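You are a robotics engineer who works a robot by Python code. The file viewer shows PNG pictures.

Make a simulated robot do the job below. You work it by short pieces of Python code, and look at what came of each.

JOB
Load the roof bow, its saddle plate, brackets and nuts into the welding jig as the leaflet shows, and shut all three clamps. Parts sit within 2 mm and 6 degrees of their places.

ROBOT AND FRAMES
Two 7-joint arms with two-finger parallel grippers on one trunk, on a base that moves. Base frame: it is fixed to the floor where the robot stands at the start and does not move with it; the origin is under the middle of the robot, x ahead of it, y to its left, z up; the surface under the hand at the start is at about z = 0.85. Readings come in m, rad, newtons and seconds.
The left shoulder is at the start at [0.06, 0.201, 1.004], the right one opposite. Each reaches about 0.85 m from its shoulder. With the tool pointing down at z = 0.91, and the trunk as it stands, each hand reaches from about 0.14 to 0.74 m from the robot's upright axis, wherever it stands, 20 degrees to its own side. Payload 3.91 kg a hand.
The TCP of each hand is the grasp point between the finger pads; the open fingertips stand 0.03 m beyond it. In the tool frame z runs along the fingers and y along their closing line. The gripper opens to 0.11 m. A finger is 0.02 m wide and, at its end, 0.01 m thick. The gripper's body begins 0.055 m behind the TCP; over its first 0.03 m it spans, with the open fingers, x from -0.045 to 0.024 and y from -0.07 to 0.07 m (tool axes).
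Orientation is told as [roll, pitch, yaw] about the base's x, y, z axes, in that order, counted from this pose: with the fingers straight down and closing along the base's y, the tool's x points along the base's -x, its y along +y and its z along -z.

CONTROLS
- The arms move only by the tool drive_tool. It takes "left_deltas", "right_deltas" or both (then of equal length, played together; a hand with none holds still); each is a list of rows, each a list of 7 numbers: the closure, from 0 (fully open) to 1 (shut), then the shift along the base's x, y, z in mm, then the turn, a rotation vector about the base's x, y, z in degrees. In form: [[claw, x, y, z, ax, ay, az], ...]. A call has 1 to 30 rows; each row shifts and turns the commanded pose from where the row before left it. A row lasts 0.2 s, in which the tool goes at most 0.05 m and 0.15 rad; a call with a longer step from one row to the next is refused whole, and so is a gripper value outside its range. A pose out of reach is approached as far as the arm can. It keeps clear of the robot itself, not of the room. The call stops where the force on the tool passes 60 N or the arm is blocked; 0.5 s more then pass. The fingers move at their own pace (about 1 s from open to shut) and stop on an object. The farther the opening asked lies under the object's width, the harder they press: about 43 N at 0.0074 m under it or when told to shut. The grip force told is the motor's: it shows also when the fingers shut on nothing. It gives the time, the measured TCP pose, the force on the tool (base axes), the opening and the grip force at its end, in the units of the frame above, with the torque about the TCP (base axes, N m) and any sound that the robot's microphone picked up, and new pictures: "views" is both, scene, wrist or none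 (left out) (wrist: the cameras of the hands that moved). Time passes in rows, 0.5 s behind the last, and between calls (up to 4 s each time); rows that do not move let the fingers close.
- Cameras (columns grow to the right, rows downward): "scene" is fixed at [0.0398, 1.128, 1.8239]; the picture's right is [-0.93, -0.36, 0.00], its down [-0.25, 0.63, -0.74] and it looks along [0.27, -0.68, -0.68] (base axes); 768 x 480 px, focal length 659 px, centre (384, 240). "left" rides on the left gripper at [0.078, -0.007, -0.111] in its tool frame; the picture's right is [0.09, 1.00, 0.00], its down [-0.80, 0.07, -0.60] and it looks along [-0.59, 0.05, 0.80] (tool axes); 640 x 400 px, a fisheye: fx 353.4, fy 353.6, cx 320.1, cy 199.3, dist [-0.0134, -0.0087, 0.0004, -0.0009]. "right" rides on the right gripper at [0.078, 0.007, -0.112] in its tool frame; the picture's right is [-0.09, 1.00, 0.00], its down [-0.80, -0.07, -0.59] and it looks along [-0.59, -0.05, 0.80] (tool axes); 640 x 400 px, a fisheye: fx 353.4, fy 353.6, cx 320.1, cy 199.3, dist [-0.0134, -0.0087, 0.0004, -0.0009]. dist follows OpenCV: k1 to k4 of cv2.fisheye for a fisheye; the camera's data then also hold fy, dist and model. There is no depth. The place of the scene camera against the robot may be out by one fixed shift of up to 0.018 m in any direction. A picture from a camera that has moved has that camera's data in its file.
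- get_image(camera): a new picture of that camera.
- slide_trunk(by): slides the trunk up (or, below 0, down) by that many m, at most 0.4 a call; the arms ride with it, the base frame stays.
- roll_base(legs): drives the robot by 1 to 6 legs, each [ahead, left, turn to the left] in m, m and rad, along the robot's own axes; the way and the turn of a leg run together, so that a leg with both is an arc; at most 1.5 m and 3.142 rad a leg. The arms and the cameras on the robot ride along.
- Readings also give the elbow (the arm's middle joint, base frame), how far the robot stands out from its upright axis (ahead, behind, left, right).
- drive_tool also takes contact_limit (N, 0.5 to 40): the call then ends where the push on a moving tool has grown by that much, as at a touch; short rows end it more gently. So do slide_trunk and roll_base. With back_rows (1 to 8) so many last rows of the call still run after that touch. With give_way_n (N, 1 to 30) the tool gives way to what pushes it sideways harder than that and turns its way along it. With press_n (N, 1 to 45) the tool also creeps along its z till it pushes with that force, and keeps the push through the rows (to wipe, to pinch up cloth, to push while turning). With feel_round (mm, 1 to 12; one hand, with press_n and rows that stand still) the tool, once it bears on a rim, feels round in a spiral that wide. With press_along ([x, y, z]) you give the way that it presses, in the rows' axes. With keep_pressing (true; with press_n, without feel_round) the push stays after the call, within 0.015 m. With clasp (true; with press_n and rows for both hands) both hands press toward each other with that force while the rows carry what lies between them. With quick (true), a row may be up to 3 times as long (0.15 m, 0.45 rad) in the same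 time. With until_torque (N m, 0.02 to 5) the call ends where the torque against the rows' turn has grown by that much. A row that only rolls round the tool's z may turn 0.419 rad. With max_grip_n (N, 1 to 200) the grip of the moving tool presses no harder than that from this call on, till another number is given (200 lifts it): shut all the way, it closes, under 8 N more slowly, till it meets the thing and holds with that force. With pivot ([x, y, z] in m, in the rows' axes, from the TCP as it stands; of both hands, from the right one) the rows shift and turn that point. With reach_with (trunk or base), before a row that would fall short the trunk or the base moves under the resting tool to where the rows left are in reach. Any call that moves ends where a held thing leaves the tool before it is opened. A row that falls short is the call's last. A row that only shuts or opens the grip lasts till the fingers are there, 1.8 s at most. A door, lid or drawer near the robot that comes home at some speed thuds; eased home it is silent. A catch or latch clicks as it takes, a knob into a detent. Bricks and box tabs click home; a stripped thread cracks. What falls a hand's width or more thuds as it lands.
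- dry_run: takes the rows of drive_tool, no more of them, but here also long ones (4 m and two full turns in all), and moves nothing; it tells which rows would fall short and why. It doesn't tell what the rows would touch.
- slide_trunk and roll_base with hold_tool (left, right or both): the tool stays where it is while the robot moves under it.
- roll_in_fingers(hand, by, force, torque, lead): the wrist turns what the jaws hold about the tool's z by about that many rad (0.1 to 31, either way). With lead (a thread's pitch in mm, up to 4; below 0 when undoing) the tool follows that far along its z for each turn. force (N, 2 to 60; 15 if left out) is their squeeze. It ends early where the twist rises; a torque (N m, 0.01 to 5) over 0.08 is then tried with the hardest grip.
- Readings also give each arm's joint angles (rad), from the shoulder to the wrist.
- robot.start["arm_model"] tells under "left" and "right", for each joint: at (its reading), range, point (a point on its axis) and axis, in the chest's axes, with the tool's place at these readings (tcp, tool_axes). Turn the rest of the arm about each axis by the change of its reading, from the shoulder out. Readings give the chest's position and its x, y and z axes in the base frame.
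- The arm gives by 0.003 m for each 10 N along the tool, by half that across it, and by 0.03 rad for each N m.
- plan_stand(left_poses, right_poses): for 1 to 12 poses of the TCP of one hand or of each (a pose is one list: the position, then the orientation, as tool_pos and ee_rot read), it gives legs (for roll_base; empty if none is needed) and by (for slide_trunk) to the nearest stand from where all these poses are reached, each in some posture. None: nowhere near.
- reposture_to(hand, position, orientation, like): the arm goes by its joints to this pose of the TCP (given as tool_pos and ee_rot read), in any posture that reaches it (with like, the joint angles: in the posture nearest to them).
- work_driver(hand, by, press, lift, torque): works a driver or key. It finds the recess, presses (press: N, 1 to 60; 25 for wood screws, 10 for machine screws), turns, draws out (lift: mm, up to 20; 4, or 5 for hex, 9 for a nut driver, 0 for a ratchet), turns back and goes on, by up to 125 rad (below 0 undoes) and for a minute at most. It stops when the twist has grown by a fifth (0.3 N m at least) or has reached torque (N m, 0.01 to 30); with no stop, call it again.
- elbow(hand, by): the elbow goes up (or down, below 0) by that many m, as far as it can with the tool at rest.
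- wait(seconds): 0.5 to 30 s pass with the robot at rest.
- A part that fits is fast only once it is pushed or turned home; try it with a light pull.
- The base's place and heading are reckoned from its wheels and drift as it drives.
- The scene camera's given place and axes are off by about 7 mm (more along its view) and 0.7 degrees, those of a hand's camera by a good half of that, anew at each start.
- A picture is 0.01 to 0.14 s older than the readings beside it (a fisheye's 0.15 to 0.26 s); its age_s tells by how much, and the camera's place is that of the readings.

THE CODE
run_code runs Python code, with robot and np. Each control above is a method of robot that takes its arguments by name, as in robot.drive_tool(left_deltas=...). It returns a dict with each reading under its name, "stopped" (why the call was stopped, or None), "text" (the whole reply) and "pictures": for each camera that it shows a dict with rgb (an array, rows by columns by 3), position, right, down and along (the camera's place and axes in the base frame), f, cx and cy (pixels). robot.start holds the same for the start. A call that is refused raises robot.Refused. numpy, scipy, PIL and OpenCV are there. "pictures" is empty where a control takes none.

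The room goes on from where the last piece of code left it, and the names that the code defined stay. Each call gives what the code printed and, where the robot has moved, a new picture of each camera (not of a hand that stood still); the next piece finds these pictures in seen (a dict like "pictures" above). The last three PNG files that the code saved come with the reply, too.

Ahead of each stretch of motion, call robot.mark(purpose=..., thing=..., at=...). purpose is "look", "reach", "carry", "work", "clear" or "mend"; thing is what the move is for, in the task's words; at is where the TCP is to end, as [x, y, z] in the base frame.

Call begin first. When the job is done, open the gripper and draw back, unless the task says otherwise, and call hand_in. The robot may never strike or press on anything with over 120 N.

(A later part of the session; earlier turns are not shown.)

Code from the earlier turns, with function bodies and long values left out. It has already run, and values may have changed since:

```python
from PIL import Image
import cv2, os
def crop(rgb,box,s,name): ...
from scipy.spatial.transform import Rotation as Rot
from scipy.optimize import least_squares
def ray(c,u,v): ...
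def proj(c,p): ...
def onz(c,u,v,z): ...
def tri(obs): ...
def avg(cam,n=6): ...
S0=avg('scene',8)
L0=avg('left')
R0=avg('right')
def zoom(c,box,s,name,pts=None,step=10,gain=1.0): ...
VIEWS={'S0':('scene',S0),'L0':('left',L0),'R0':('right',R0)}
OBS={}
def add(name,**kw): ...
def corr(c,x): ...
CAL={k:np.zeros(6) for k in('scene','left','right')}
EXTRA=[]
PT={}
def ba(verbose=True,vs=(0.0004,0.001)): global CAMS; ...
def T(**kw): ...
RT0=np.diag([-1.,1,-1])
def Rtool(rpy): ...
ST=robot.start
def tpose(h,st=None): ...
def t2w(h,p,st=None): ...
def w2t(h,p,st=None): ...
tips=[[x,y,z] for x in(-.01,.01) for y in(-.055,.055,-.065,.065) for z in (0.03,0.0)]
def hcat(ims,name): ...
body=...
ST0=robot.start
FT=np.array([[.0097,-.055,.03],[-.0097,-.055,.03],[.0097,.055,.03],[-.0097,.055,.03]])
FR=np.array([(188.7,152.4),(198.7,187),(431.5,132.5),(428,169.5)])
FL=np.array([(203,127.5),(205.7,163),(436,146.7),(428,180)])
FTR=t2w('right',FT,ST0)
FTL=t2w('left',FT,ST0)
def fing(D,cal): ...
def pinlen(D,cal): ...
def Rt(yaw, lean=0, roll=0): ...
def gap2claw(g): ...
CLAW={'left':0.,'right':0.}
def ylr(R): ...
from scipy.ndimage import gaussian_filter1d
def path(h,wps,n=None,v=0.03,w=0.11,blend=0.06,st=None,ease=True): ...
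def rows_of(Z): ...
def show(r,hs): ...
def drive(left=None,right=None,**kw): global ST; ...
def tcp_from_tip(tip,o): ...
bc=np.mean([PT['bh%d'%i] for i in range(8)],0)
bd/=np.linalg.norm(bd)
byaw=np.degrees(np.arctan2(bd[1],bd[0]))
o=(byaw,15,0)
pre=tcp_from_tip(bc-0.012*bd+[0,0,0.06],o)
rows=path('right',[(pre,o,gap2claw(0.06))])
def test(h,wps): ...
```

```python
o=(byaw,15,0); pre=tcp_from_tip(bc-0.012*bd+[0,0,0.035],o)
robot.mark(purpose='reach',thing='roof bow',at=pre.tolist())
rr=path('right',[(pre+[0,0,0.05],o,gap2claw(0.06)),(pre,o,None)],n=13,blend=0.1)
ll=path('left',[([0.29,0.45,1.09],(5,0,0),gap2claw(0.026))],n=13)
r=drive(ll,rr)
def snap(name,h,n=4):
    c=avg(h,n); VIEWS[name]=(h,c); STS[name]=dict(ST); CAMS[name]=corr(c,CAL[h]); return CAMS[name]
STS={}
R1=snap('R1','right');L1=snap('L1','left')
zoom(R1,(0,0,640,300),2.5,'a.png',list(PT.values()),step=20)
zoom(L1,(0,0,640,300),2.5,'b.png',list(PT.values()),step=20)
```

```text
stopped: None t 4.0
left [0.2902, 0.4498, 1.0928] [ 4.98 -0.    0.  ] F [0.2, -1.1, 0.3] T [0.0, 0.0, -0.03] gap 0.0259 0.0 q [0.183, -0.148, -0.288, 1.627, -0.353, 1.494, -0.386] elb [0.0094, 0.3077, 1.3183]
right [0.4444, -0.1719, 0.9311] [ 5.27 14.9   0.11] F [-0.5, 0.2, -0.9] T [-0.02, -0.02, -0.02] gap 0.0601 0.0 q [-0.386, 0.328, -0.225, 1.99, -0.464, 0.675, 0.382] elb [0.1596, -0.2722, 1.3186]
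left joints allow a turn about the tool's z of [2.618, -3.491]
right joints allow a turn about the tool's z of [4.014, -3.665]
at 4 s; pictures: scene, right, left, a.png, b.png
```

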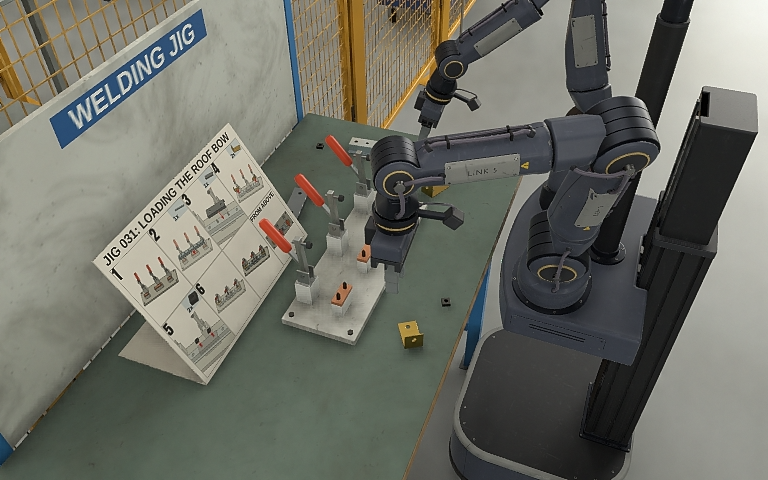

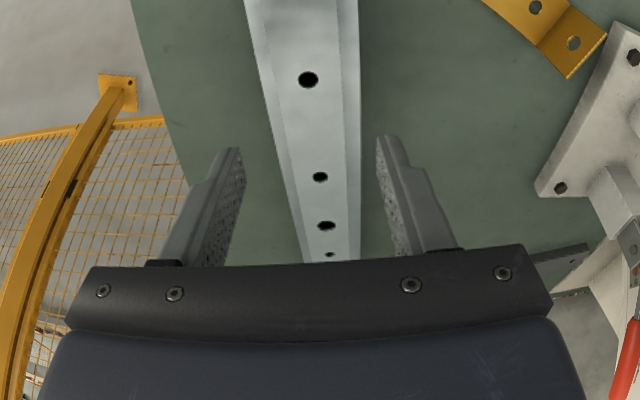

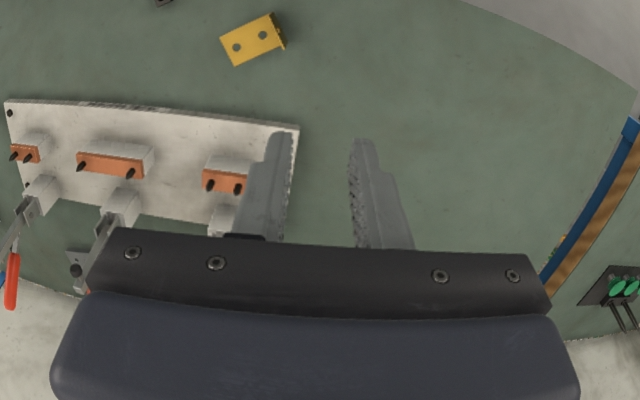

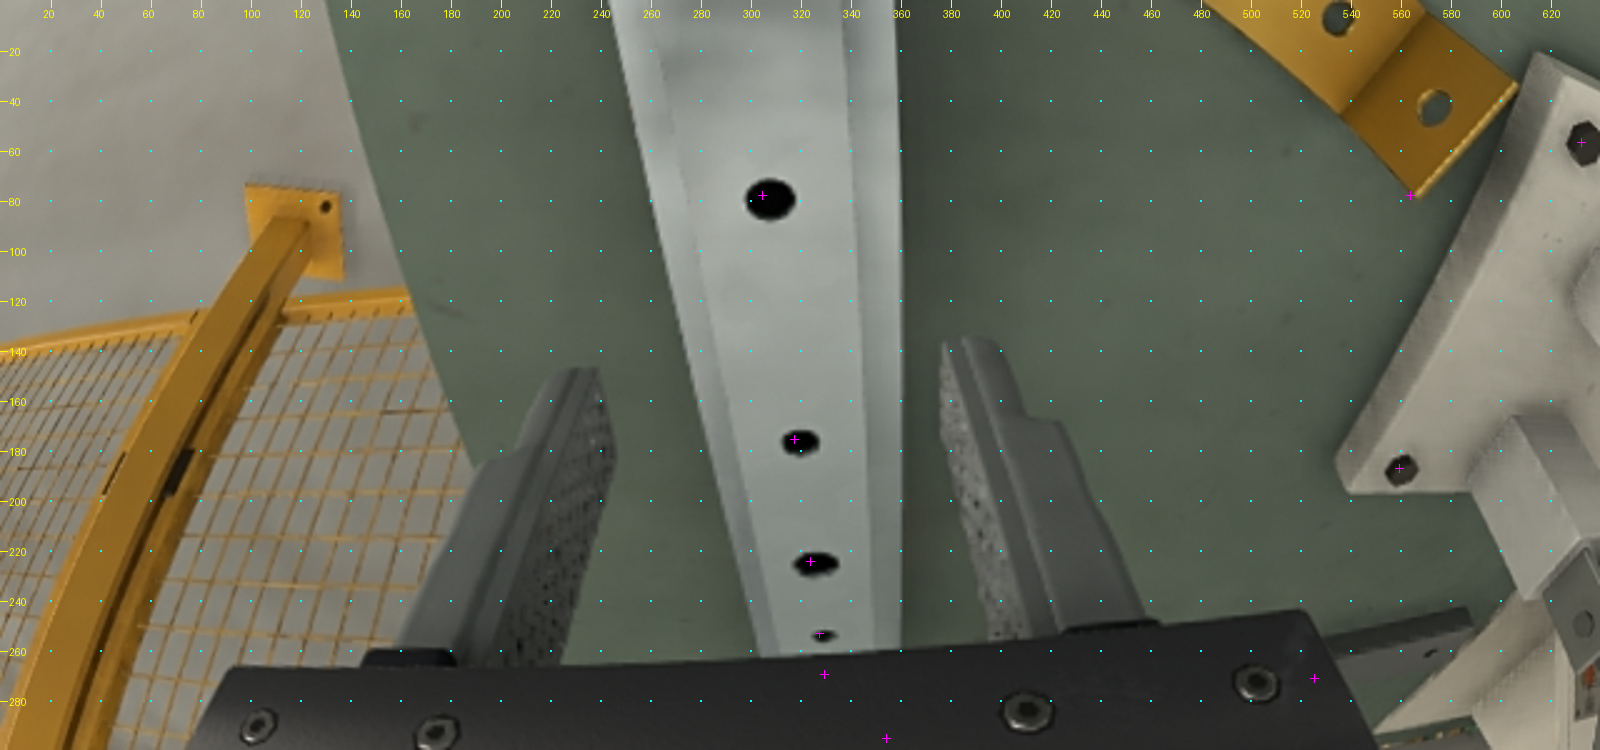

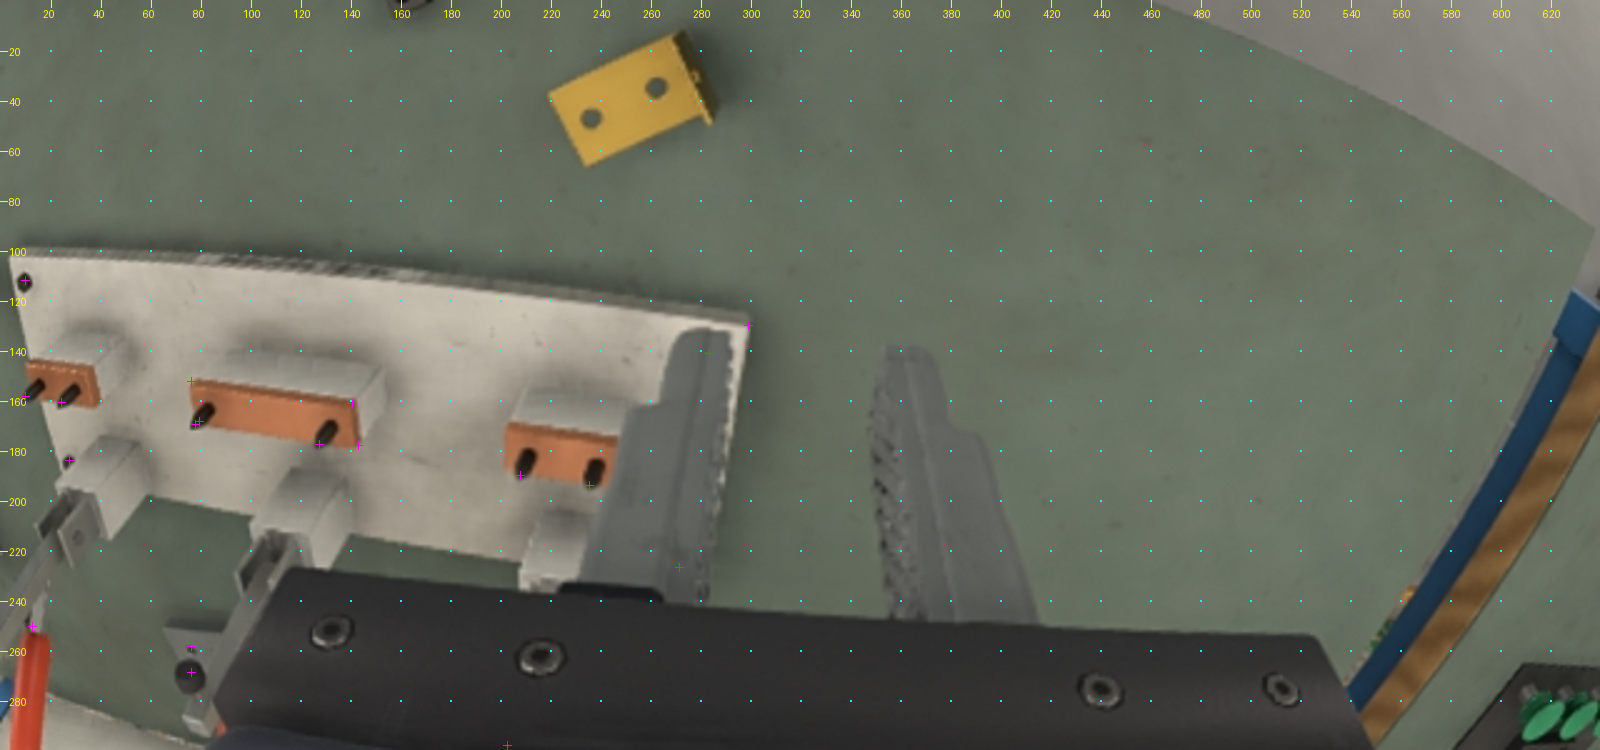

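```python
from scipy.ndimage import map_coordinates
def samp(c,uv):
    a=np.asarray(c['rgb'],float); uv=np.asarray(uv)
    return np.stack([map_coordinates(a[...,k],[uv[...,1],uv[...,0]],order=3,mode='nearest') for k in range(3)],-1)
def hole(c,uv,z,r,span=0.5,arc=None,ret=False):
    """fit a circle of about radius r on plane z around pixel uv"""
    ctr=onz(c,*uv,z)
    for it in range(3):
        a=np.linspace(0,2*np.pi,48,endpoint=False) if arc is None else np.radians(np.linspace(*arc,40))
        rs=np.linspace(r*(1-span),r*(1+span),41)
        D=np.stack([np.cos(a),np.sin(a),0*a],1)
        Pw=ctr+D[:,None]*rs[None,:,None]
        I=samp(c,proj(c,Pw)); g=np.linalg.norm(gaussian_filter1d(I,1.5,axis=1,order=1,mode='nearest'),axis=2)
        wt=np.clip(g-0.6*g.max(1,keepdims=True),0,None); re=(wt*rs).sum(1)/wt.sum(1)
        E=ctr+D*re[:,None]
        s=least_squares(lambda x:(np.hypot(E[:,0]-x[0],E[:,1]-x[1])-x[2])/0.0002,[ctr[0],ctr[1],r],loss='soft_l1',x_scale=1e-3)
        ctr=np.array([s.x[0],s.x[1],z])
    q=proj(c,ctr)
    print('  hole',q.round(2),ctr,'dia %.1f rms %.2f'%(s.x[2]*2000,np.sqrt(np.mean(s.fun**2))*.2))
    return (tuple(q),ctr,s.x[2]) if ret else tuple(q)
for n,uv,rad in [('bh3',(307.5,79),.005),('bh4',(319.5,176.5),.005),('bh5',(326,225),.007),('bh6',(329,254),.0043)]:
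    add(n,R1=hole(R1,uv,0.8674,rad))
for i,rad in enumerate([.005,.0043,.007,.005,.005,.007,.0043,.005]):
    add('bh%d'%i,R0=hole(CAMS['R0'],OBS['bh%d'%i]['R0'],0.8674,rad))
add('boltFR',R1=hole(R1,(560,187),0.864,.006),L1=(27,184))
add('boltNR',R1=(633,57),L1=hole(L1,(9.3,112.5),0.864,.006))
add('brA_top1',R1=(566.3,78.3))
add('brB0',L1=hole(L1,(236,47),0.85,.0046),S0=(407.2,326.2))
add('brA1',R1=hole(R1,(535,7),0.85,.0046,arc=(-120,120)),R0=hole(CAMS['R0'],(308.7,50),.85,.0046))
add('sadL',R1=(571.5,260.7),L0=(206.8,193.3))
add('footM',L1=(75.5,270))
S1=snap('S1','scene')
add('nut2',S1=(319.8,145))
ba(True)
zoom(CAMS['L1'],(0,125,255,205),7,'a.png',[PT['tip%d'%i] for i in range(6)])
zoom(CAMS['S1'],(300,120,390,180),12,'b.png',[PT['nut2'],PT['bh7']])
```

```text
hole [307.69  79.57] [ 0.4323 -0.1707  0.8674] dia 9.6 rms 0.09
  hole [319.85 176.68] [ 0.5021 -0.164   0.8674] dia 9.2 rms 0.24
  hole [326.   225.27] [ 0.5547 -0.1588  0.8674] dia 12.5 rms 0.48
  hole [329.39 254.09] [ 0.5971 -0.1549  0.8674] dia 7.6 rms 0.32
  hole [187.8    6.77] [ 0.3072 -0.184   0.8674] dia 9.1 rms 0.11
  hole [194.1   29.97] [ 0.3369 -0.1814  0.8674] dia 7.3 rms 0.13
  hole [203.66  62.34] [ 0.3789 -0.1773  0.8674] dia 13.0 rms 0.14
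  hole [215.91 101.5 ] [ 0.4313 -0.1723  0.8674] dia 8.8 rms 0.20
  hole [231.85 149.6 ] [ 0.5009 -0.1656  0.8674] dia 8.4 rms 0.21
  hole [243.19 182.41] [ 0.5535 -0.1608  0.8674] dia 12.8 rms 0.22
  hole [251.64 206.12] [ 0.5954 -0.157   0.8674] dia 6.8 rms 0.16
  hole [257.74 221.63] [ 0.6251 -0.1536  0.8674] dia 7.9 rms 0.27
  hole [560.31 187.93] [0.516  0.0289 0.864 ] dia 14.7 rms 1.09
  hole [  9.22 112.6 ] [0.3922 0.0245 0.864 ] dia 13.3 rms 0.94
  hole [235.95  46.91] [0.2974 0.3626 0.85  ] dia 8.7 rms 0.18
  hole [534.82   6.95] [ 0.385  -0.0513  0.85  ] dia 8.6 rms 0.20
  hole [308.71  49.98] [ 0.3846 -0.0523  0.85  ] dia 8.7 rms 0.27
scene [  0.7  -2.8 -16.5  -4.8  -5.    8.5] sd [3.4 3.4 4.1 2.4 2.4 2.5]
left [-0.5  1.3 -1.5  1.1  1.2 -6.7] sd [0.5 0.6 0.9 2.6 1.9 1.7]
right [ 5.7 -1.   4.6  5.   0.4 -4.8] sd [0.5 0.5 0.9 2.2 2.1 1.8]
boltNR [0.3903 0.027  0.8653] [0.8 0.6 0.9] {'S0': (-0.0, 0.1), 'L0': (-0.0, -0.2), 'R0': (-0.4, 0.2), 'R1': (0.2, 0.2), 'L1': (0.0, -0.3)}
boltFR [0.5139 0.0269 0.8654] [0.9 0.7 0.9] {'L0': (0.3, 0.5), 'R0': (-0.4, -0.3), 'R1': (-0.0, -0.4), 'L1': (0.1, 0.4)}
boltNL [0.3903 0.426  0.8653] [1.  1.  0.9] {'S0': (0.1, -0.0), 'L0': (-0.1, -0.0), 'R0': (0.2, 0.1)}
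boltFL [0.5146 0.4258 0.8653] [1.2 1.1 0.9] {'S0': (0.0, -0.0), 'L0': (0.0, 0.0)}
cNL [0.3761 0.4409 0.861 ] [1.1 1.  1.3] {'S0': (-0.2, 0.1), 'L0': (-0.1, -0.2), 'R0': (0.1, 0.2)}
tip0 [0.4297 0.0673 0.9188] [0.8 0.6 0.9] {'S0': (0.1, 0.0), 'L0': (-0.2, 0.0), 'R0': (0.3, 0.0)}
tip1 [0.43   0.0975 0.9188] [0.8 0.7 0.9] {'S0': (0.0, 0.3), 'L0': (-0.4, -0.1), 'R0': (0.2, 0.2)}
tip2 [0.4302 0.1922 0.9188] [0.8 0.6 0.9] {'S0': (-0.0, 0.1), 'L0': (-0.1, 0.1), 'R0': (0.0, -0.1)}
tip3 [0.4305 0.2621 0.9188] [0.8 0.6 0.9] {'S0': (-0.1, 0.1), 'L0': (-0.1, 0.1), 'R0': (0.1, -0.1)}
tip4 [0.4303 0.3564 0.9188] [0.9 0.8 0.9] {'S0': (-0.1, -0.0), 'L0': (0.1, 0.2), 'R0': (-0.4, -0.6)}
tip5 [0.4304 0.386  0.9188] [0.9 0.8 0.9] {'S0': (-0.1, -0.2), 'L0': (0.0, 0.0), 'R0': (-0.2, -0.2)}
midNR [0.4192 0.1808 0.9014] [0.8 0.7 1.1] {'S0': (0.2, -0.3), 'L0': (-0.2, -0.2), 'R0': (1.1, 0.4)}
midNL [0.4189 0.2723 0.9015] [0.9 0.7 1. ] {'S0': (0.3, 0.2), 'L0': (0.2, 0.2), 'R0': (-0.5, -0.1)}
midFL [0.441  0.2729 0.9015] [0.9 0.7 1. ] {'S0': (-0.4, -0.0), 'L0': (0.1, -0.0), 'R0': (-0.2, -0.2)}
midFR [0.4412 0.1808 0.9014] [0.8 0.6 1. ] {'L0': (0.0, -0.1), 'R0': (-0.0, 0.1)}
bh0 [ 0.3071 -0.1827  0.8688] [0.9 0.8 1. ] {'S0': (0.0, 0.1), 'R0': (-0.1, -0.2)}
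bh1 [ 0.3369 -0.1801  0.8688] [0.9 0.8 1. ] {'S0': (-0.0, -0.0), 'R0': (-0.0, -0.0)}
bh2 [ 0.3787 -0.176   0.8688] [0.9 0.8 1. ] {'S0': (-0.0, 0.0), 'R0': (-0.0, -0.0)}
bh3 [ 0.4311 -0.1709  0.8689] [0.8 0.6 1. ] {'S0': (-0.1, -0.0), 'R0': (0.1, 0.1), 'L0': (0.0, 0.2), 'R1': (-0.0, -0.1)}
bh4 [ 0.5003 -0.1642  0.8688] [1.  0.6 1. ] {'S0': (-0.1, -0.0), 'R0': (0.1, 0.0), 'L0': (-0.1, 0.0), 'R1': (-0.0, -0.1)}
bh5 [ 0.5526 -0.1591  0.8688] [1.1 0.7 1. ] {'S0': (-0.0, -0.0), 'R0': (0.2, -0.1), 'L0': (0.0, -0.1), 'R1': (-0.1, 0.1)}
bh6 [ 0.5944 -0.1552  0.8688] [1.2 0.7 1. ] {'S0': (0.0, -0.1), 'R0': (0.3, 0.0), 'L0': (-0.1, -0.1), 'R1': (-0.1, 0.0)}
bh7 [ 0.6241 -0.1523  0.8688] [1.2 0.9 1. ] {'R0': (0.0, 0.1), 'L0': (0.0, 0.2)}
sadR [0.6694 0.0806 0.861 ] [1.5 0.9 1.6] {'S0': (0.2, 0.2), 'R0': (-0.0, 0.2)}
brA_top1 [ 0.4086 -0.0417  0.884 ] [0.8 0.6 0.9] {'S0': (-0.0, 0.2), 'L0': (-0.1, -0.0), 'R0': (0.1, -0.4), 'R1': (-0.1, 0.2)}
footM [0.4895 0.2269 1.0101] [0.8 0.6 0.9] {'S0': (0.1, -0.3), 'L0': (0.1, 0.1), 'R0': (0.0, 0.1), 'L1': (-0.0, -0.6)}
footR [0.4905 0.0806 1.0082] [2.2 3.6 4.1] {'S0': (-0.2, -0.1), 'L0': (-0.0, -0.1)}
footL [0.4895 0.3716 1.0102] [1.  0.8 1.2] {'S0': (-0.1, -0.1), 'L0': (0.0, -0.1)}
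nut2 [ 0.7122 -0.1213  0.8559] [1.6 1.2 1.7] {'L0': (0.2, -0.1), 'R0': (-0.0, 0.1), 'S1': (0.0, -0.3)}
brB0 [0.2973 0.3627 0.8492] [1.1 1.  2.7] {'L1': (-0.0, 0.2), 'S0': (0.4, 0.1)}
brA1 [ 0.3847 -0.0516  0.8505] [0.8 0.7 1.2] {'R1': (0.0, -0.1), 'R0': (0.0, 0.1)}
sadL [0.6572 0.1488 0.8602] [1.2 0.9 1.3] {'R1': (-0.0, 0.0), 'L0': (0.0, -0.0)}
at 4 s; pictures: a.png, b.png
```

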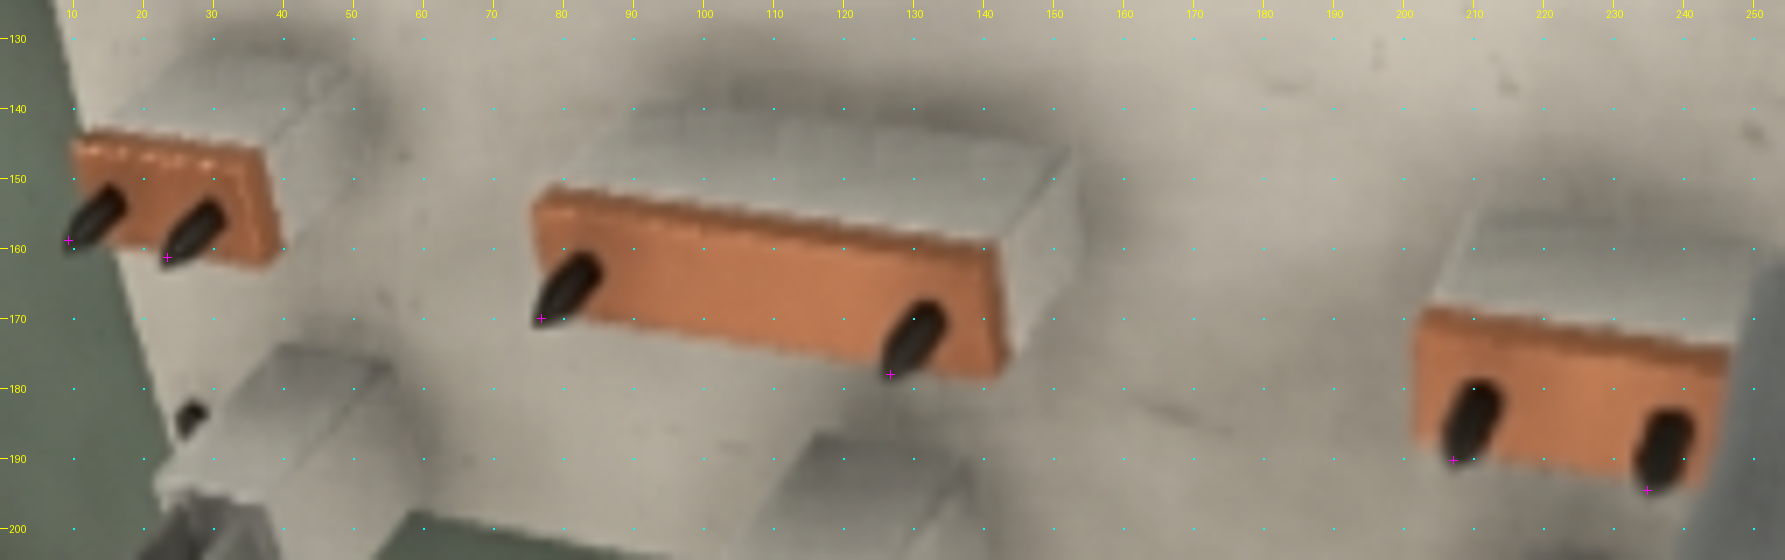

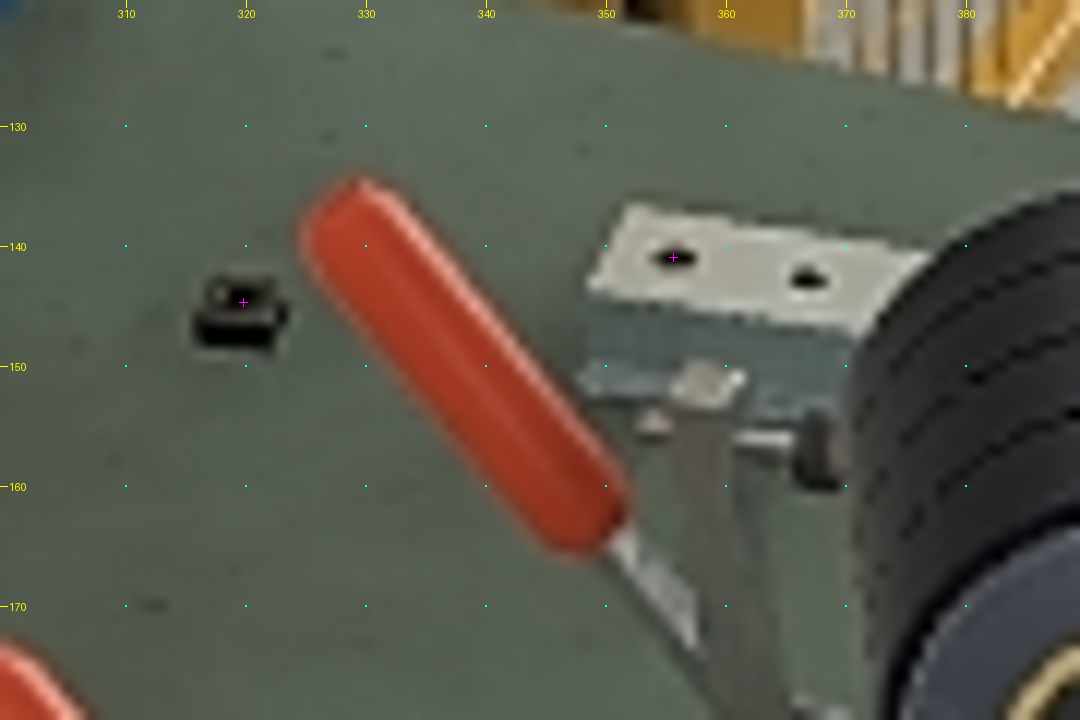

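```python
bc=np.mean([PT['bh%d'%i] for i in range(8)],0); bd=PT['bh7']-PT['bh0']; bd/=np.linalg.norm(bd); byaw=np.degrees(np.arctan2(bd[1],bd[0]));print(bc,byaw)
o=(byaw,15,0); tip=bc-0.012*bd; tip[2]=0.8562; g=tcp_from_tip(tip,o); print(g)
robot.mark(purpose='reach',thing='roof bow',at=g.tolist())
def still(c,n=1): return [[c,0,0,0,0,0,0] for _ in range(n)]
rr=path('right',[(g,o,gap2claw(0.046))],n=5)
r=drive(right=rr+still(1.0,2))
R2=snap('R2','right')
zoom(R2,(160,0,480,280),4,'a.png',[PT['bh%d'%i] for i in range(8)],step=20)
```

```text
[ 0.4657 -0.1676  0.8688] 5.490309501490004
[ 0.446  -0.1695  0.8852]
stopped: None t 6.2
right [0.4452, -0.17, 0.8857] [ 5.39 14.95  0.  ] F [0.4, -1.1, -0.2] T [0.06, -0.04, 0.12] gap 0.032 43.5 q [-0.367, 0.433, -0.257, 2.035, -0.504, 0.518, 0.424] elb [0.1929, -0.2591, 1.3097]
left_mean force [-0.1, -0.42, 0.18]
right_mean force [-0.39, -0.31, 0.06]
right joints allow a turn about the tool's z of [4.014, -3.84]
at 6 s; pictures: scene, right, a.png
```

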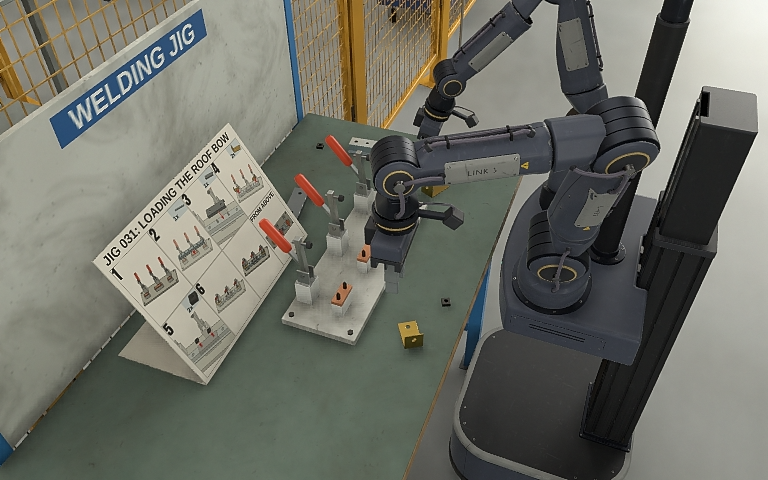

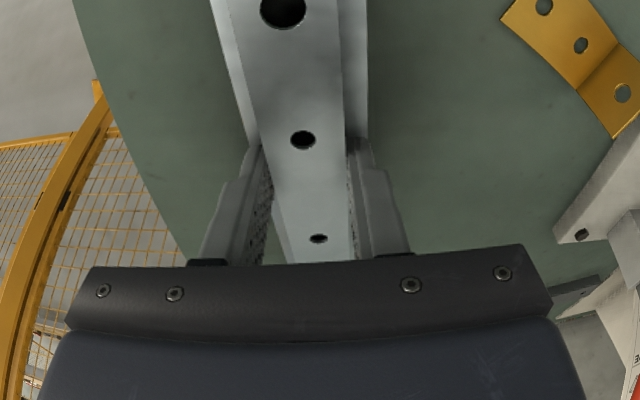

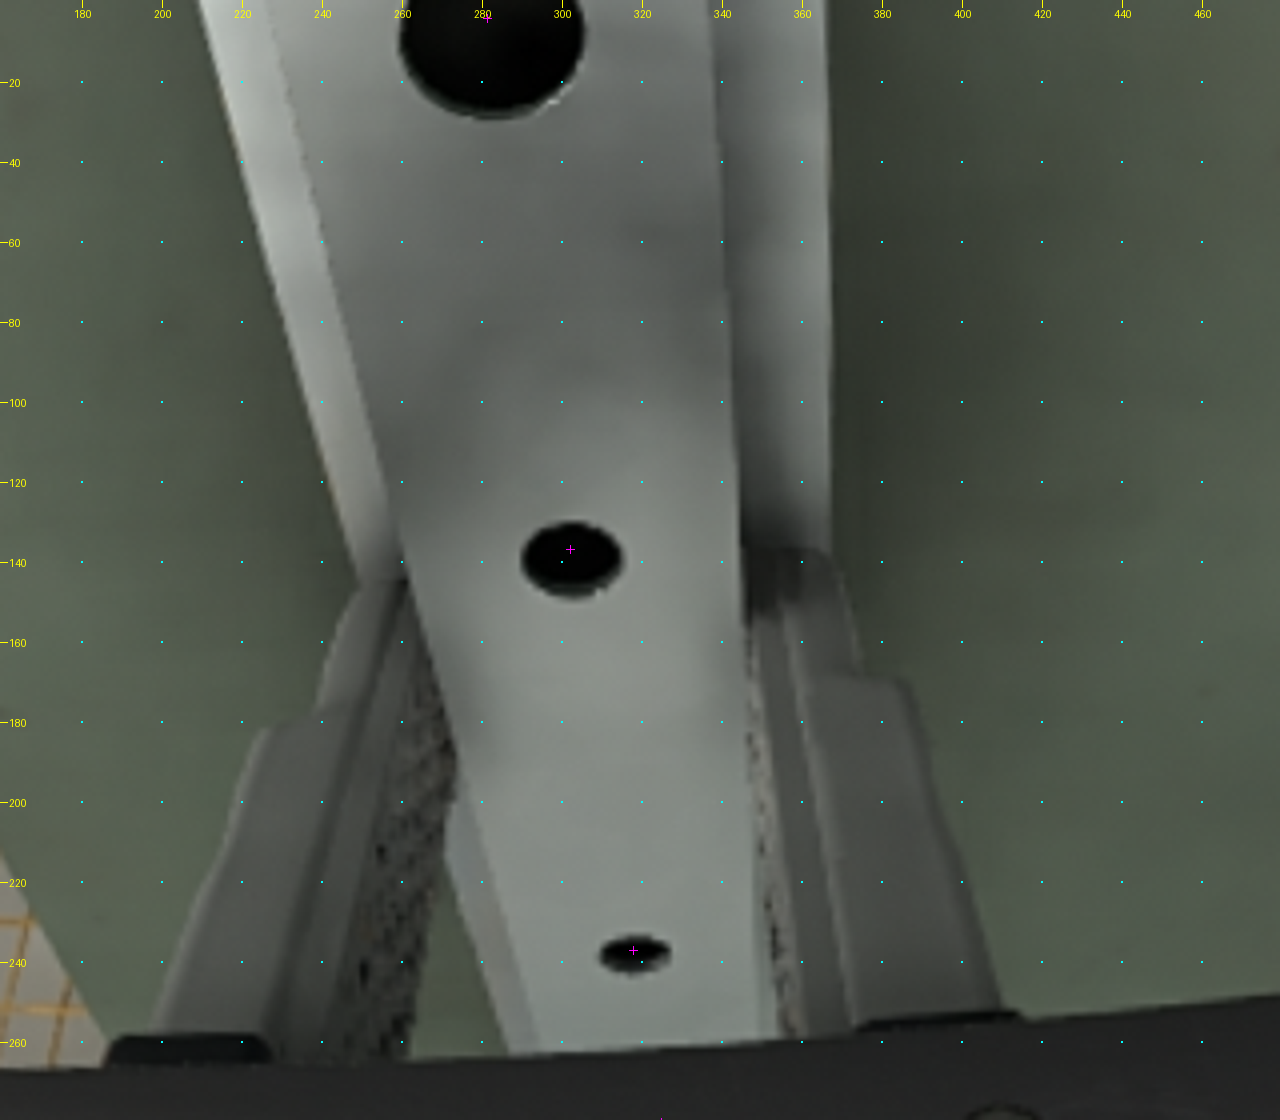

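```python
hb={}
for n,uv,rad,arc in [('bh2',(282,8),.007,(-90,90)),('bh3',(302.5,139.5),.005,None),('bh4',(318.5,238),.005,None)]:
    hb[n]=hole(R2,uv,0.8688,rad,arc=arc,span=0.3); print(n,PT[n])
add('brA0',R2=hole(R2,(544,6),0.8505,.0045,arc=(-110,110)),R0=hole(CAMS['R0'],(285,42),.8505,.0045))
add('brA1',R2=hole(R2,(581,45),0.8505,.0045))
jc=np.mean([PT['tip%d'%i] for i in range(6)],0); jd=PT['tip5']+PT['tip4']-PT['tip0']-PT['tip1']; jd/=np.linalg.norm(jd); jyaw=np.degrees(np.arctan2(jd[1],jd[0]));print(jc,jyaw)
BOW_T=w2t('right',np.array([PT['bh%d'%i] for i in range(8)]))
bc_t=BOW_T.mean(0); print(bc_t)
def tcp_for(pt_t,target,o): return np.asarray(target)-Rt(*o)@pt_t
oj=(jyaw,15,0)
W=[(tcp_for(bc_t,[bc[0],bc[1],0.945],o),o,1),
   (tcp_for(bc_t,[0.385,-0.06,0.965],(80,15,0)),(80,15,0),1),
   (tcp_for(bc_t,[0.385,0.215,0.962],oj),oj,1),
   (tcp_for(bc_t,[jc[0],jc[1],0.950],oj),oj,1)]
rr=path('right',W,v=0.035,w=0.12,blend=0.035);print(len(rr))
def sim(h,rows):
    p,R=tpose(h);out=[]
    for r_ in rows:
        p=p+np.array(r_[1:4])/1000;R=Rot.from_rotvec(r_[4:],degrees=True).as_matrix()@R;out.append((p,R,r_[0]))
    return out
def seg(a,b,r,n=20): return np.c_[np.linspace(a,b,n),np.full(n,r)]
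CY=[jc[1]-0.1447,jc[1],jc[1]+0.1447]
def clamp_pts(y,ang=0):
    Pm=np.r_[seg([.505,y,.933],[.512,y,1.016],.007),seg([.490,y,1.010],[.52,y,1.008],.008),seg([.537,y,.985],[.578,y,1.034],.010)]
    pv=np.array([.505,y,.933]);Pm[:,:3]=pv+(Pm[:,:3]-pv)@Rot.from_euler('y',-ang,degrees=True).as_matrix().T
    return np.r_[Pm,seg([.504,y,.86],[.504,y,.93],.021)]
OBST=np.concatenate([clamp_pts(y) for y in CY]+[seg([.592,y,.85],[.76,y,1.09],.004,40) for y in np.arange(.19,.62,.02)]+[seg([.78,.19,.85],[.76,.19,1.09],.004,40)])
def boxd(P_,lo,hi): return np.linalg.norm(np.maximum(np.maximum(np.array(lo)-P_,P_-np.array(hi)),0),axis=1)
def clear(p,R,c,gap=None,ob=None):
    ob=OBST if ob is None else ob
    Q=(ob[:,:3]-p)@R; g=max((1-c)*0.11,gap or 0)/2
    B=[([-.022,-.067,-.115],[.024,.067,-.058]),([-.045,-.03,-.11],[0,.03,-.058]),([-.036,-.036,-.17],[.036,.036,-.11]),([.03,-.025,-.145],[.105,.025,-.098]),([-.012,-g-.016,-.06],[.012,g+.016,.03]),([-.05,-.055,-.25],[.05,.055,-.16])]
    return min((boxd(Q,*b)-ob[:,3]).min() for b in B)
for p,R,c in sim('right',rr):
    e=p+np.linspace(BOW_T[0],BOW_T[7],30)@R.T
    d=(np.linalg.norm(e[:,None]-OBST[None,:,:3],axis=2)-OBST[:,3]).min()-0.034
    print(p,ylr(R).round(0),round(clear(p,R,c,.034),3),round(d,3))
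print(robot.dry_run(right_deltas=rr)['text'])
print(clear(tcp_for(bc_t,[jc[0],jc[1],0.903],oj),Rt(*oj),1,.05))
```

```text
hole [281.99   9.26] [ 0.3804 -0.1759  0.8688] dia 13.5 rms 0.11
bh2 [ 0.3787 -0.176   0.8688]
  hole [302.46 139.77] [ 0.4327 -0.1707  0.8688] dia 9.5 rms 0.12
bh3 [ 0.4311 -0.1709  0.8689]
  hole [318.42 238.35] [ 0.5016 -0.1639  0.8688] dia 9.3 rms 0.20
bh4 [ 0.5003 -0.1642  0.8688]
  hole [543.76   5.63] [ 0.3733 -0.0782  0.8505] dia 8.7 rms 0.12
  hole [284.98  42.01] [ 0.3717 -0.0785  0.8505] dia 8.9 rms 0.30
  hole [580.45  45.08] [ 0.386  -0.0513  0.8505] dia 8.6 rms 0.17
[0.4302 0.2269 0.9188] 89.90595856929548
[-0.0155  0.0005  0.0216]
25
[ 0.4452 -0.17    0.8969] [ 5. 15.  0.] 0.175 0.19
[ 0.4451 -0.1698  0.9189] [ 6. 15.  0.] 0.18 0.189
[ 0.444  -0.1683  0.9466] [ 7. 15. -0.] 0.181 0.186
[ 0.4405 -0.1634  0.9607] [11. 15.  0.] 0.18 0.174
[ 0.4353 -0.156   0.9648] [17. 15. -0.] 0.178 0.152
[ 0.4297 -0.148   0.9668] [24. 15.  0.] 0.178 0.126
[ 0.424  -0.14    0.9685] [30. 15. -0.] 0.18 0.097
[ 0.4184 -0.132   0.9703] [37. 15. -0.] 0.177 0.067
[ 0.4127 -0.124   0.9721] [44. 15. -0.] 0.176 0.038
[ 0.4071 -0.116   0.9739] [50. 15. -0.] 0.175 0.012
[ 0.4014 -0.108   0.9757] [57. 15.  0.] 0.174 -0.006
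[ 0.3958 -0.1     0.9775] [64. 15.  0.] 0.172 -0.008
[ 0.3902 -0.0917  0.9792] [70. 15.  0.] 0.164 0.008
[ 0.3854 -0.0803  0.9807] [76. 15.  0.] 0.153 0.03
[ 0.3829 -0.0589  0.9814] [80. 15.  0.] 0.135 0.047
[ 0.3826 -0.0279  0.9813] [82. 15. -0.] 0.11 0.056
[0.383  0.0057 0.9809] [83. 15.  0.] 0.086 0.059
[0.3835 0.0396 0.9805] [84. 15. -0.] 0.059 0.054
[0.3839 0.0734 0.9802] [86. 15.  0.] 0.043 0.059
[0.3843 0.1073 0.9798] [87. 15.  0.] 0.039 0.063
[0.385  0.1409 0.9794] [88. 15.  0.] 0.039 0.066
[0.3887 0.1721 0.9782] [89. 15.  0.] 0.056 0.064
[0.4037 0.1941 0.974 ] [90. 15.  0.] 0.034 0.049
[0.421  0.2028 0.9694] [90. 15.  0.] 0.02 0.032
[0.4306 0.2063 0.9669] [90. 15.  0.] 0.016 0.022
every row is in reach
0.01136052673069277
at 6 s; pictures: scene
```

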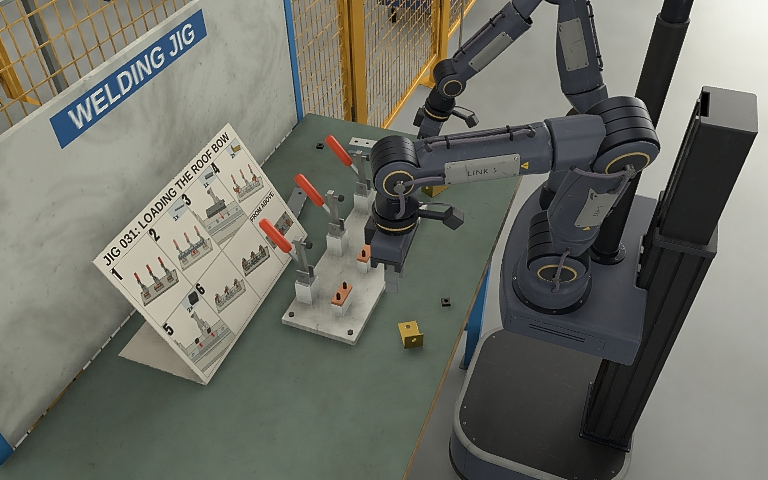

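```python
for n in hb: add(n,R2=hb[n])
ba(['bh3','bh4','brA','tip2'],vs=(0.0006,0.002))
bowR2=np.array([onz(CAMS['R2'],*hb[n],PT['bh3'][2]) for n in hb]);print(bowR2)
W[1]=(tcp_for(bc_t,[0.385,-0.14,0.965],(80,15,0)),(80,15,0),1)
rr=path('right',W,v=0.035,w=0.12,blend=0.035);print(len(rr))
dm=[]
for p,R,c in sim('right',rr):
    e=p+np.linspace(BOW_T[0],BOW_T[7],30)@R.T
    dm.append((np.linalg.norm(e[:,None]-OBST[None,:,:3],axis=2)-OBST[:,3]).min()-0.034)
print(np.round(dm,3)); t=robot.dry_run(right_deltas=rr)['text'];print(t)
assert min(dm)>0.015 and t.startswith('every')
robot.mark(purpose='carry',thing='roof bow',at=tcp_for(bc_t,[jc[0],jc[1],0.903],oj).tolist())
r=drive(right=rr)
R3=snap('R3','right');L3=snap('L3','left')
zoom(R3,(0,0,640,280),2.7,'a.png',list(PT.values()),step=20)
zoom(L3,(0,90,320,280),5.5,'b.png',list(t2w('right',BOW_T))+[PT['tip%d'%i] for i in range(6)],step=10)
```

```text
scene [  1.9  -2.4 -17.   -4.5  -6.2   8.6] sd [3.6 3.5 4.3 2.5 2.5 2.7]
left [-0.5  1.1 -1.5 -0.1  1.6 -6.6] sd [0.6 0.6 1.  2.8 2.3 2.3]
right [ 5.8 -1.2  4.5  3.8  0.1 -4.7] sd [0.6 0.6 0.9 2.7 2.5 2.4]
tip2 [0.4305 0.1923 0.9188] [0.9 0.7 1. ] {'S0': (-0.0, 0.1), 'L0': (-0.1, 0.1), 'R0': (0.0, -0.1)}
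bh3 [ 0.4317 -0.1709  0.8688] [0.9 0.6 1.1] {'S0': (-0.0, -0.0), 'R0': (0.0, 0.1), 'L0': (0.0, 0.1), 'R1': (-0.1, 0.0), 'R2': (0.0, -0.1)}
bh4 [ 0.5009 -0.1642  0.8687] [1.  0.6 1.1] {'S0': (-0.0, -0.0), 'R0': (0.1, -0.0), 'L0': (-0.0, -0.0), 'R1': (0.1, -0.1), 'R2': (-0.1, 0.1)}
brA_top1 [ 0.4091 -0.0417  0.8839] [0.8 0.6 1. ] {'S0': (0.0, 0.2), 'L0': (-0.1, -0.1), 'R0': (0.1, -0.4), 'R1': (-0.1, 0.2)}
brA1 [ 0.3852 -0.0515  0.8504] [0.8 0.7 1.2] {'R1': (0.0, -0.0), 'R0': (0.0, 0.0), 'R2': (-0.0, 0.0)}
brA0 [ 0.3725 -0.0785  0.8505] [0.9 0.7 1.2] {'R2': (0.0, -0.1), 'R0': (0.0, 0.2)}
[[ 0.3795 -0.1761  0.8688]
 [ 0.4318 -0.1709  0.8688]
 [ 0.5008 -0.1642  0.8688]]
27
[0.19  0.19  0.187 0.179 0.163 0.142 0.118 0.095 0.073 0.055 0.042 0.038 0.043 0.05  0.049 0.047 0.053 0.058 0.063 0.058 0.061 0.064 0.066 0.064
 0.048 0.031 0.022]
every row is in reach
stopped: None t 12.1
right [0.4308, 0.2069, 0.9673] [90.36 14.84 -0.34] F [-0.2, 0.2, -5.4] T [-0.09, -0.02, 0.0] gap 0.032 42.7 q [-0.714, 0.946, 0.18, 1.204, -0.239, 1.075, -0.628] elb [0.2697, -0.1015, 1.2496]
right joints allow a turn about the tool's z of [4.189, -2.618]
at 12 s; pictures: scene, right, a.png, b.png
```

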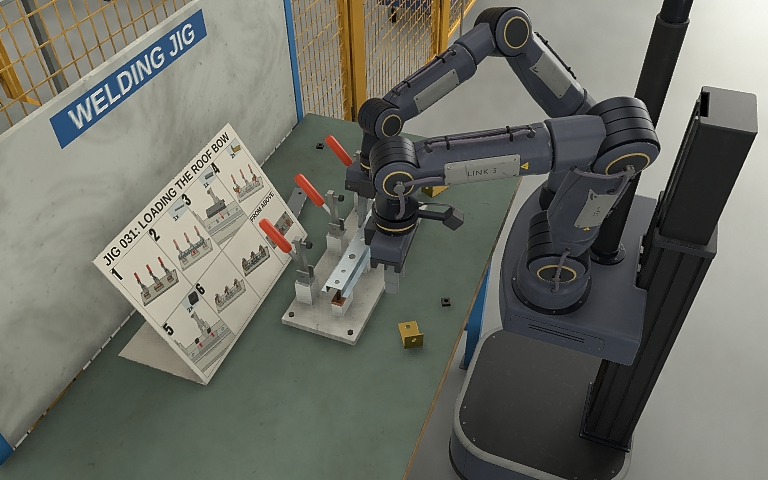

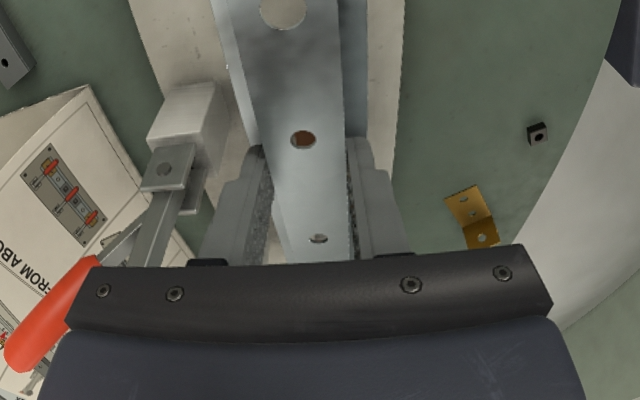

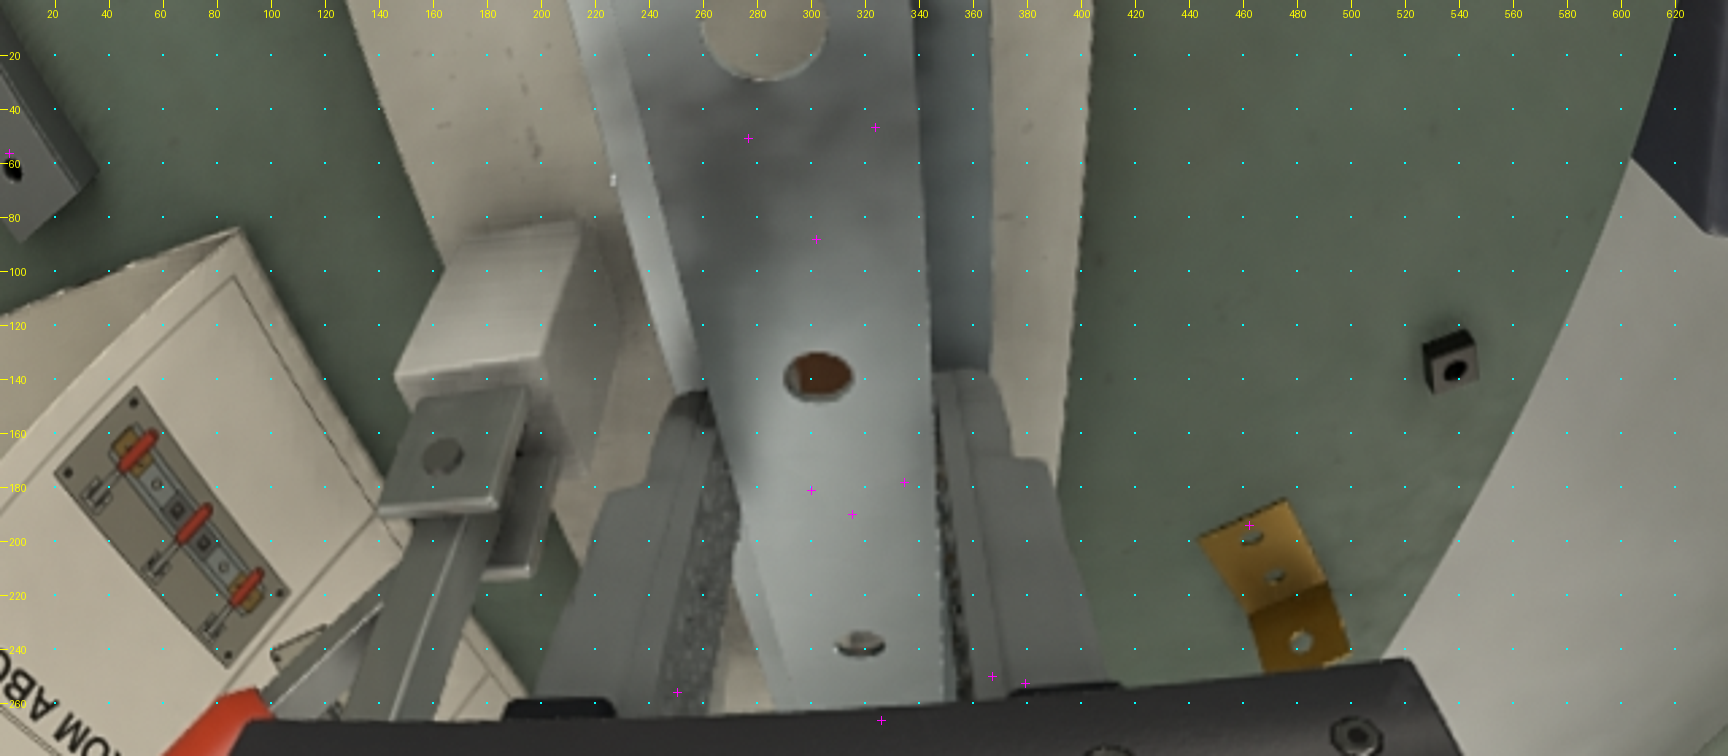

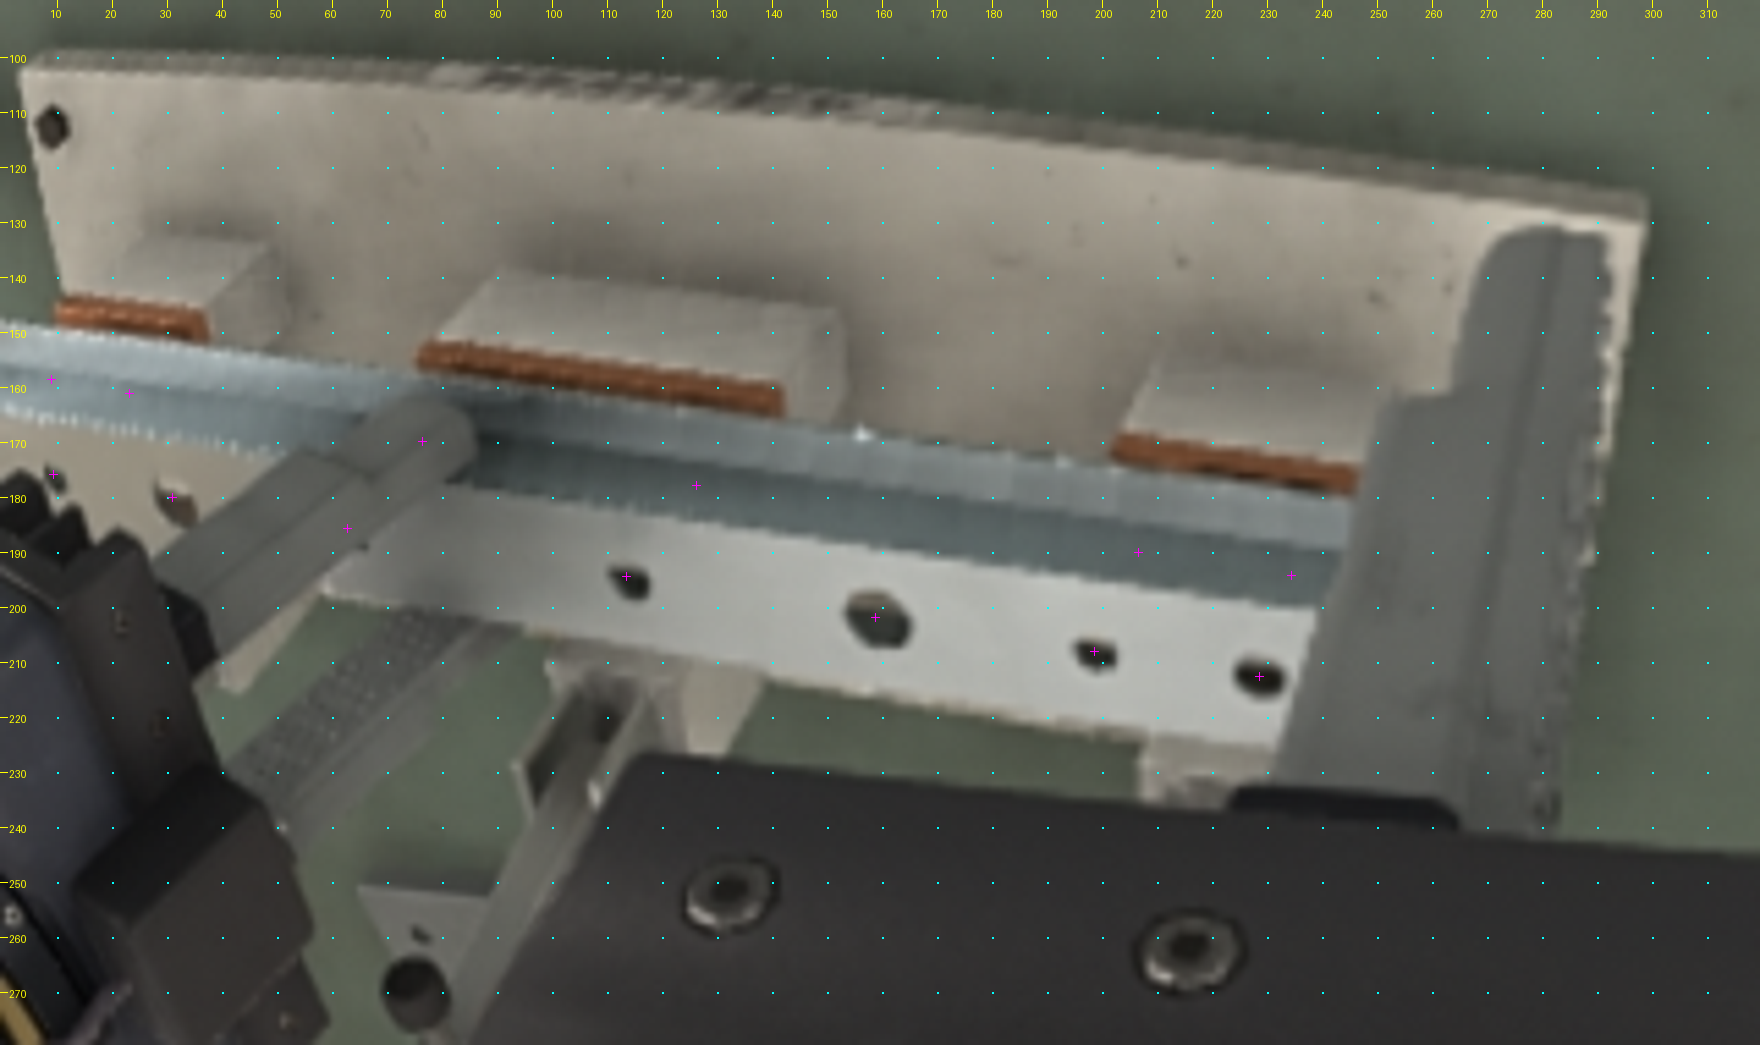

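```python
S3=snap('S3','scene')
hcat([zoom(CAMS['R3'],(430,110,560,260),7,None),zoom(CAMS['R3'],(0,30,130,180),7,None,gain=1.4)],'a.png')
zoom(CAMS['S3'],(310,225,385,315),13,'b.png',list(t2w('right',BOW_T)))
# leaflet 'from above'
src=np.float32([[83.5,247],[18.5,174.5],[50,142.5],[107.5,219.5]]);dst=np.float32([[100,100],[1390,100],[1390,556],[100,556]])
Image.fromarray(cv2.warpPerspective(R3['rgb'],cv2.getPerspectiveTransform(src,dst),(1490,660),flags=cv2.INTER_CUBIC)).save('c.png')
print(cv2.phaseCorrelate(np.float32(L1['rgb'][0:128,0:300,1]),np.float32(L3['rgb'][0:128,0:300,1])))
print(VIEWS['L1'][1]['position'],VIEWS['L3'][1]['position'],VIEWS['L1'][1]['along'],VIEWS['L3'][1]['along'])
for n in STS: print(n,STS[n]['chest position'],STS[n]['chest axes'],STS[n]['robot x, y, heading'])
```

```text
((-0.4209230565662665, 0.042264968768726874), 0.978448912401994)
[0.2117 0.4352 1.2037] [0.2115 0.436  1.2027] [ 0.5861  0.105  -0.8034] [ 0.5878  0.1046 -0.8021]
R1 [0.0006, 0.0011, 1.0041] [[1.0, 0.0, -0.0011], [0.0, 1.0, -0.0005], [0.0011, 0.0005, 1.0]] [0.002, -0.0002, 0.002]
L1 [0.0006, 0.0011, 1.0041] [[1.0, 0.0, -0.0011], [0.0, 1.0, -0.0005], [0.0011, 0.0005, 1.0]] [0.002, -0.0002, 0.002]
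S1 [0.0006, 0.0011, 1.0041] [[1.0, 0.0, -0.0011], [0.0, 1.0, -0.0005], [0.0011, 0.0005, 1.0]] [0.002, -0.0002, 0.002]
R2 [0.0007, 0.0011, 1.0041] [[1.0, 0.0, -0.0012], [0.0, 1.0, -0.0005], [0.0012, 0.0005, 1.0]] [0.002, -0.0002, 0.002]
R3 [0.0017, 0.0002, 1.0025] [[1.0, 0.0, -0.0015], [0.0, 1.0, -0.0015], [0.0015, 0.0015, 1.0]] [0.002, -0.0002, 0.002]
L3 [0.0017, 0.0002, 1.0025] [[1.0, 0.0, -0.0015], [0.0, 1.0, -0.0015], [0.0015, 0.0015, 1.0]] [0.002, -0.0002, 0.002]
S3 [0.0017, 0.0002, 1.0025] [[1.0, 0.0, -0.0015], [0.0, 1.0, -0.0015], [0.0015, 0.0015, 1.0]] [0.002, -0.0002, 0.002]
at 12 s; pictures: a.png, b.png, c.png
```

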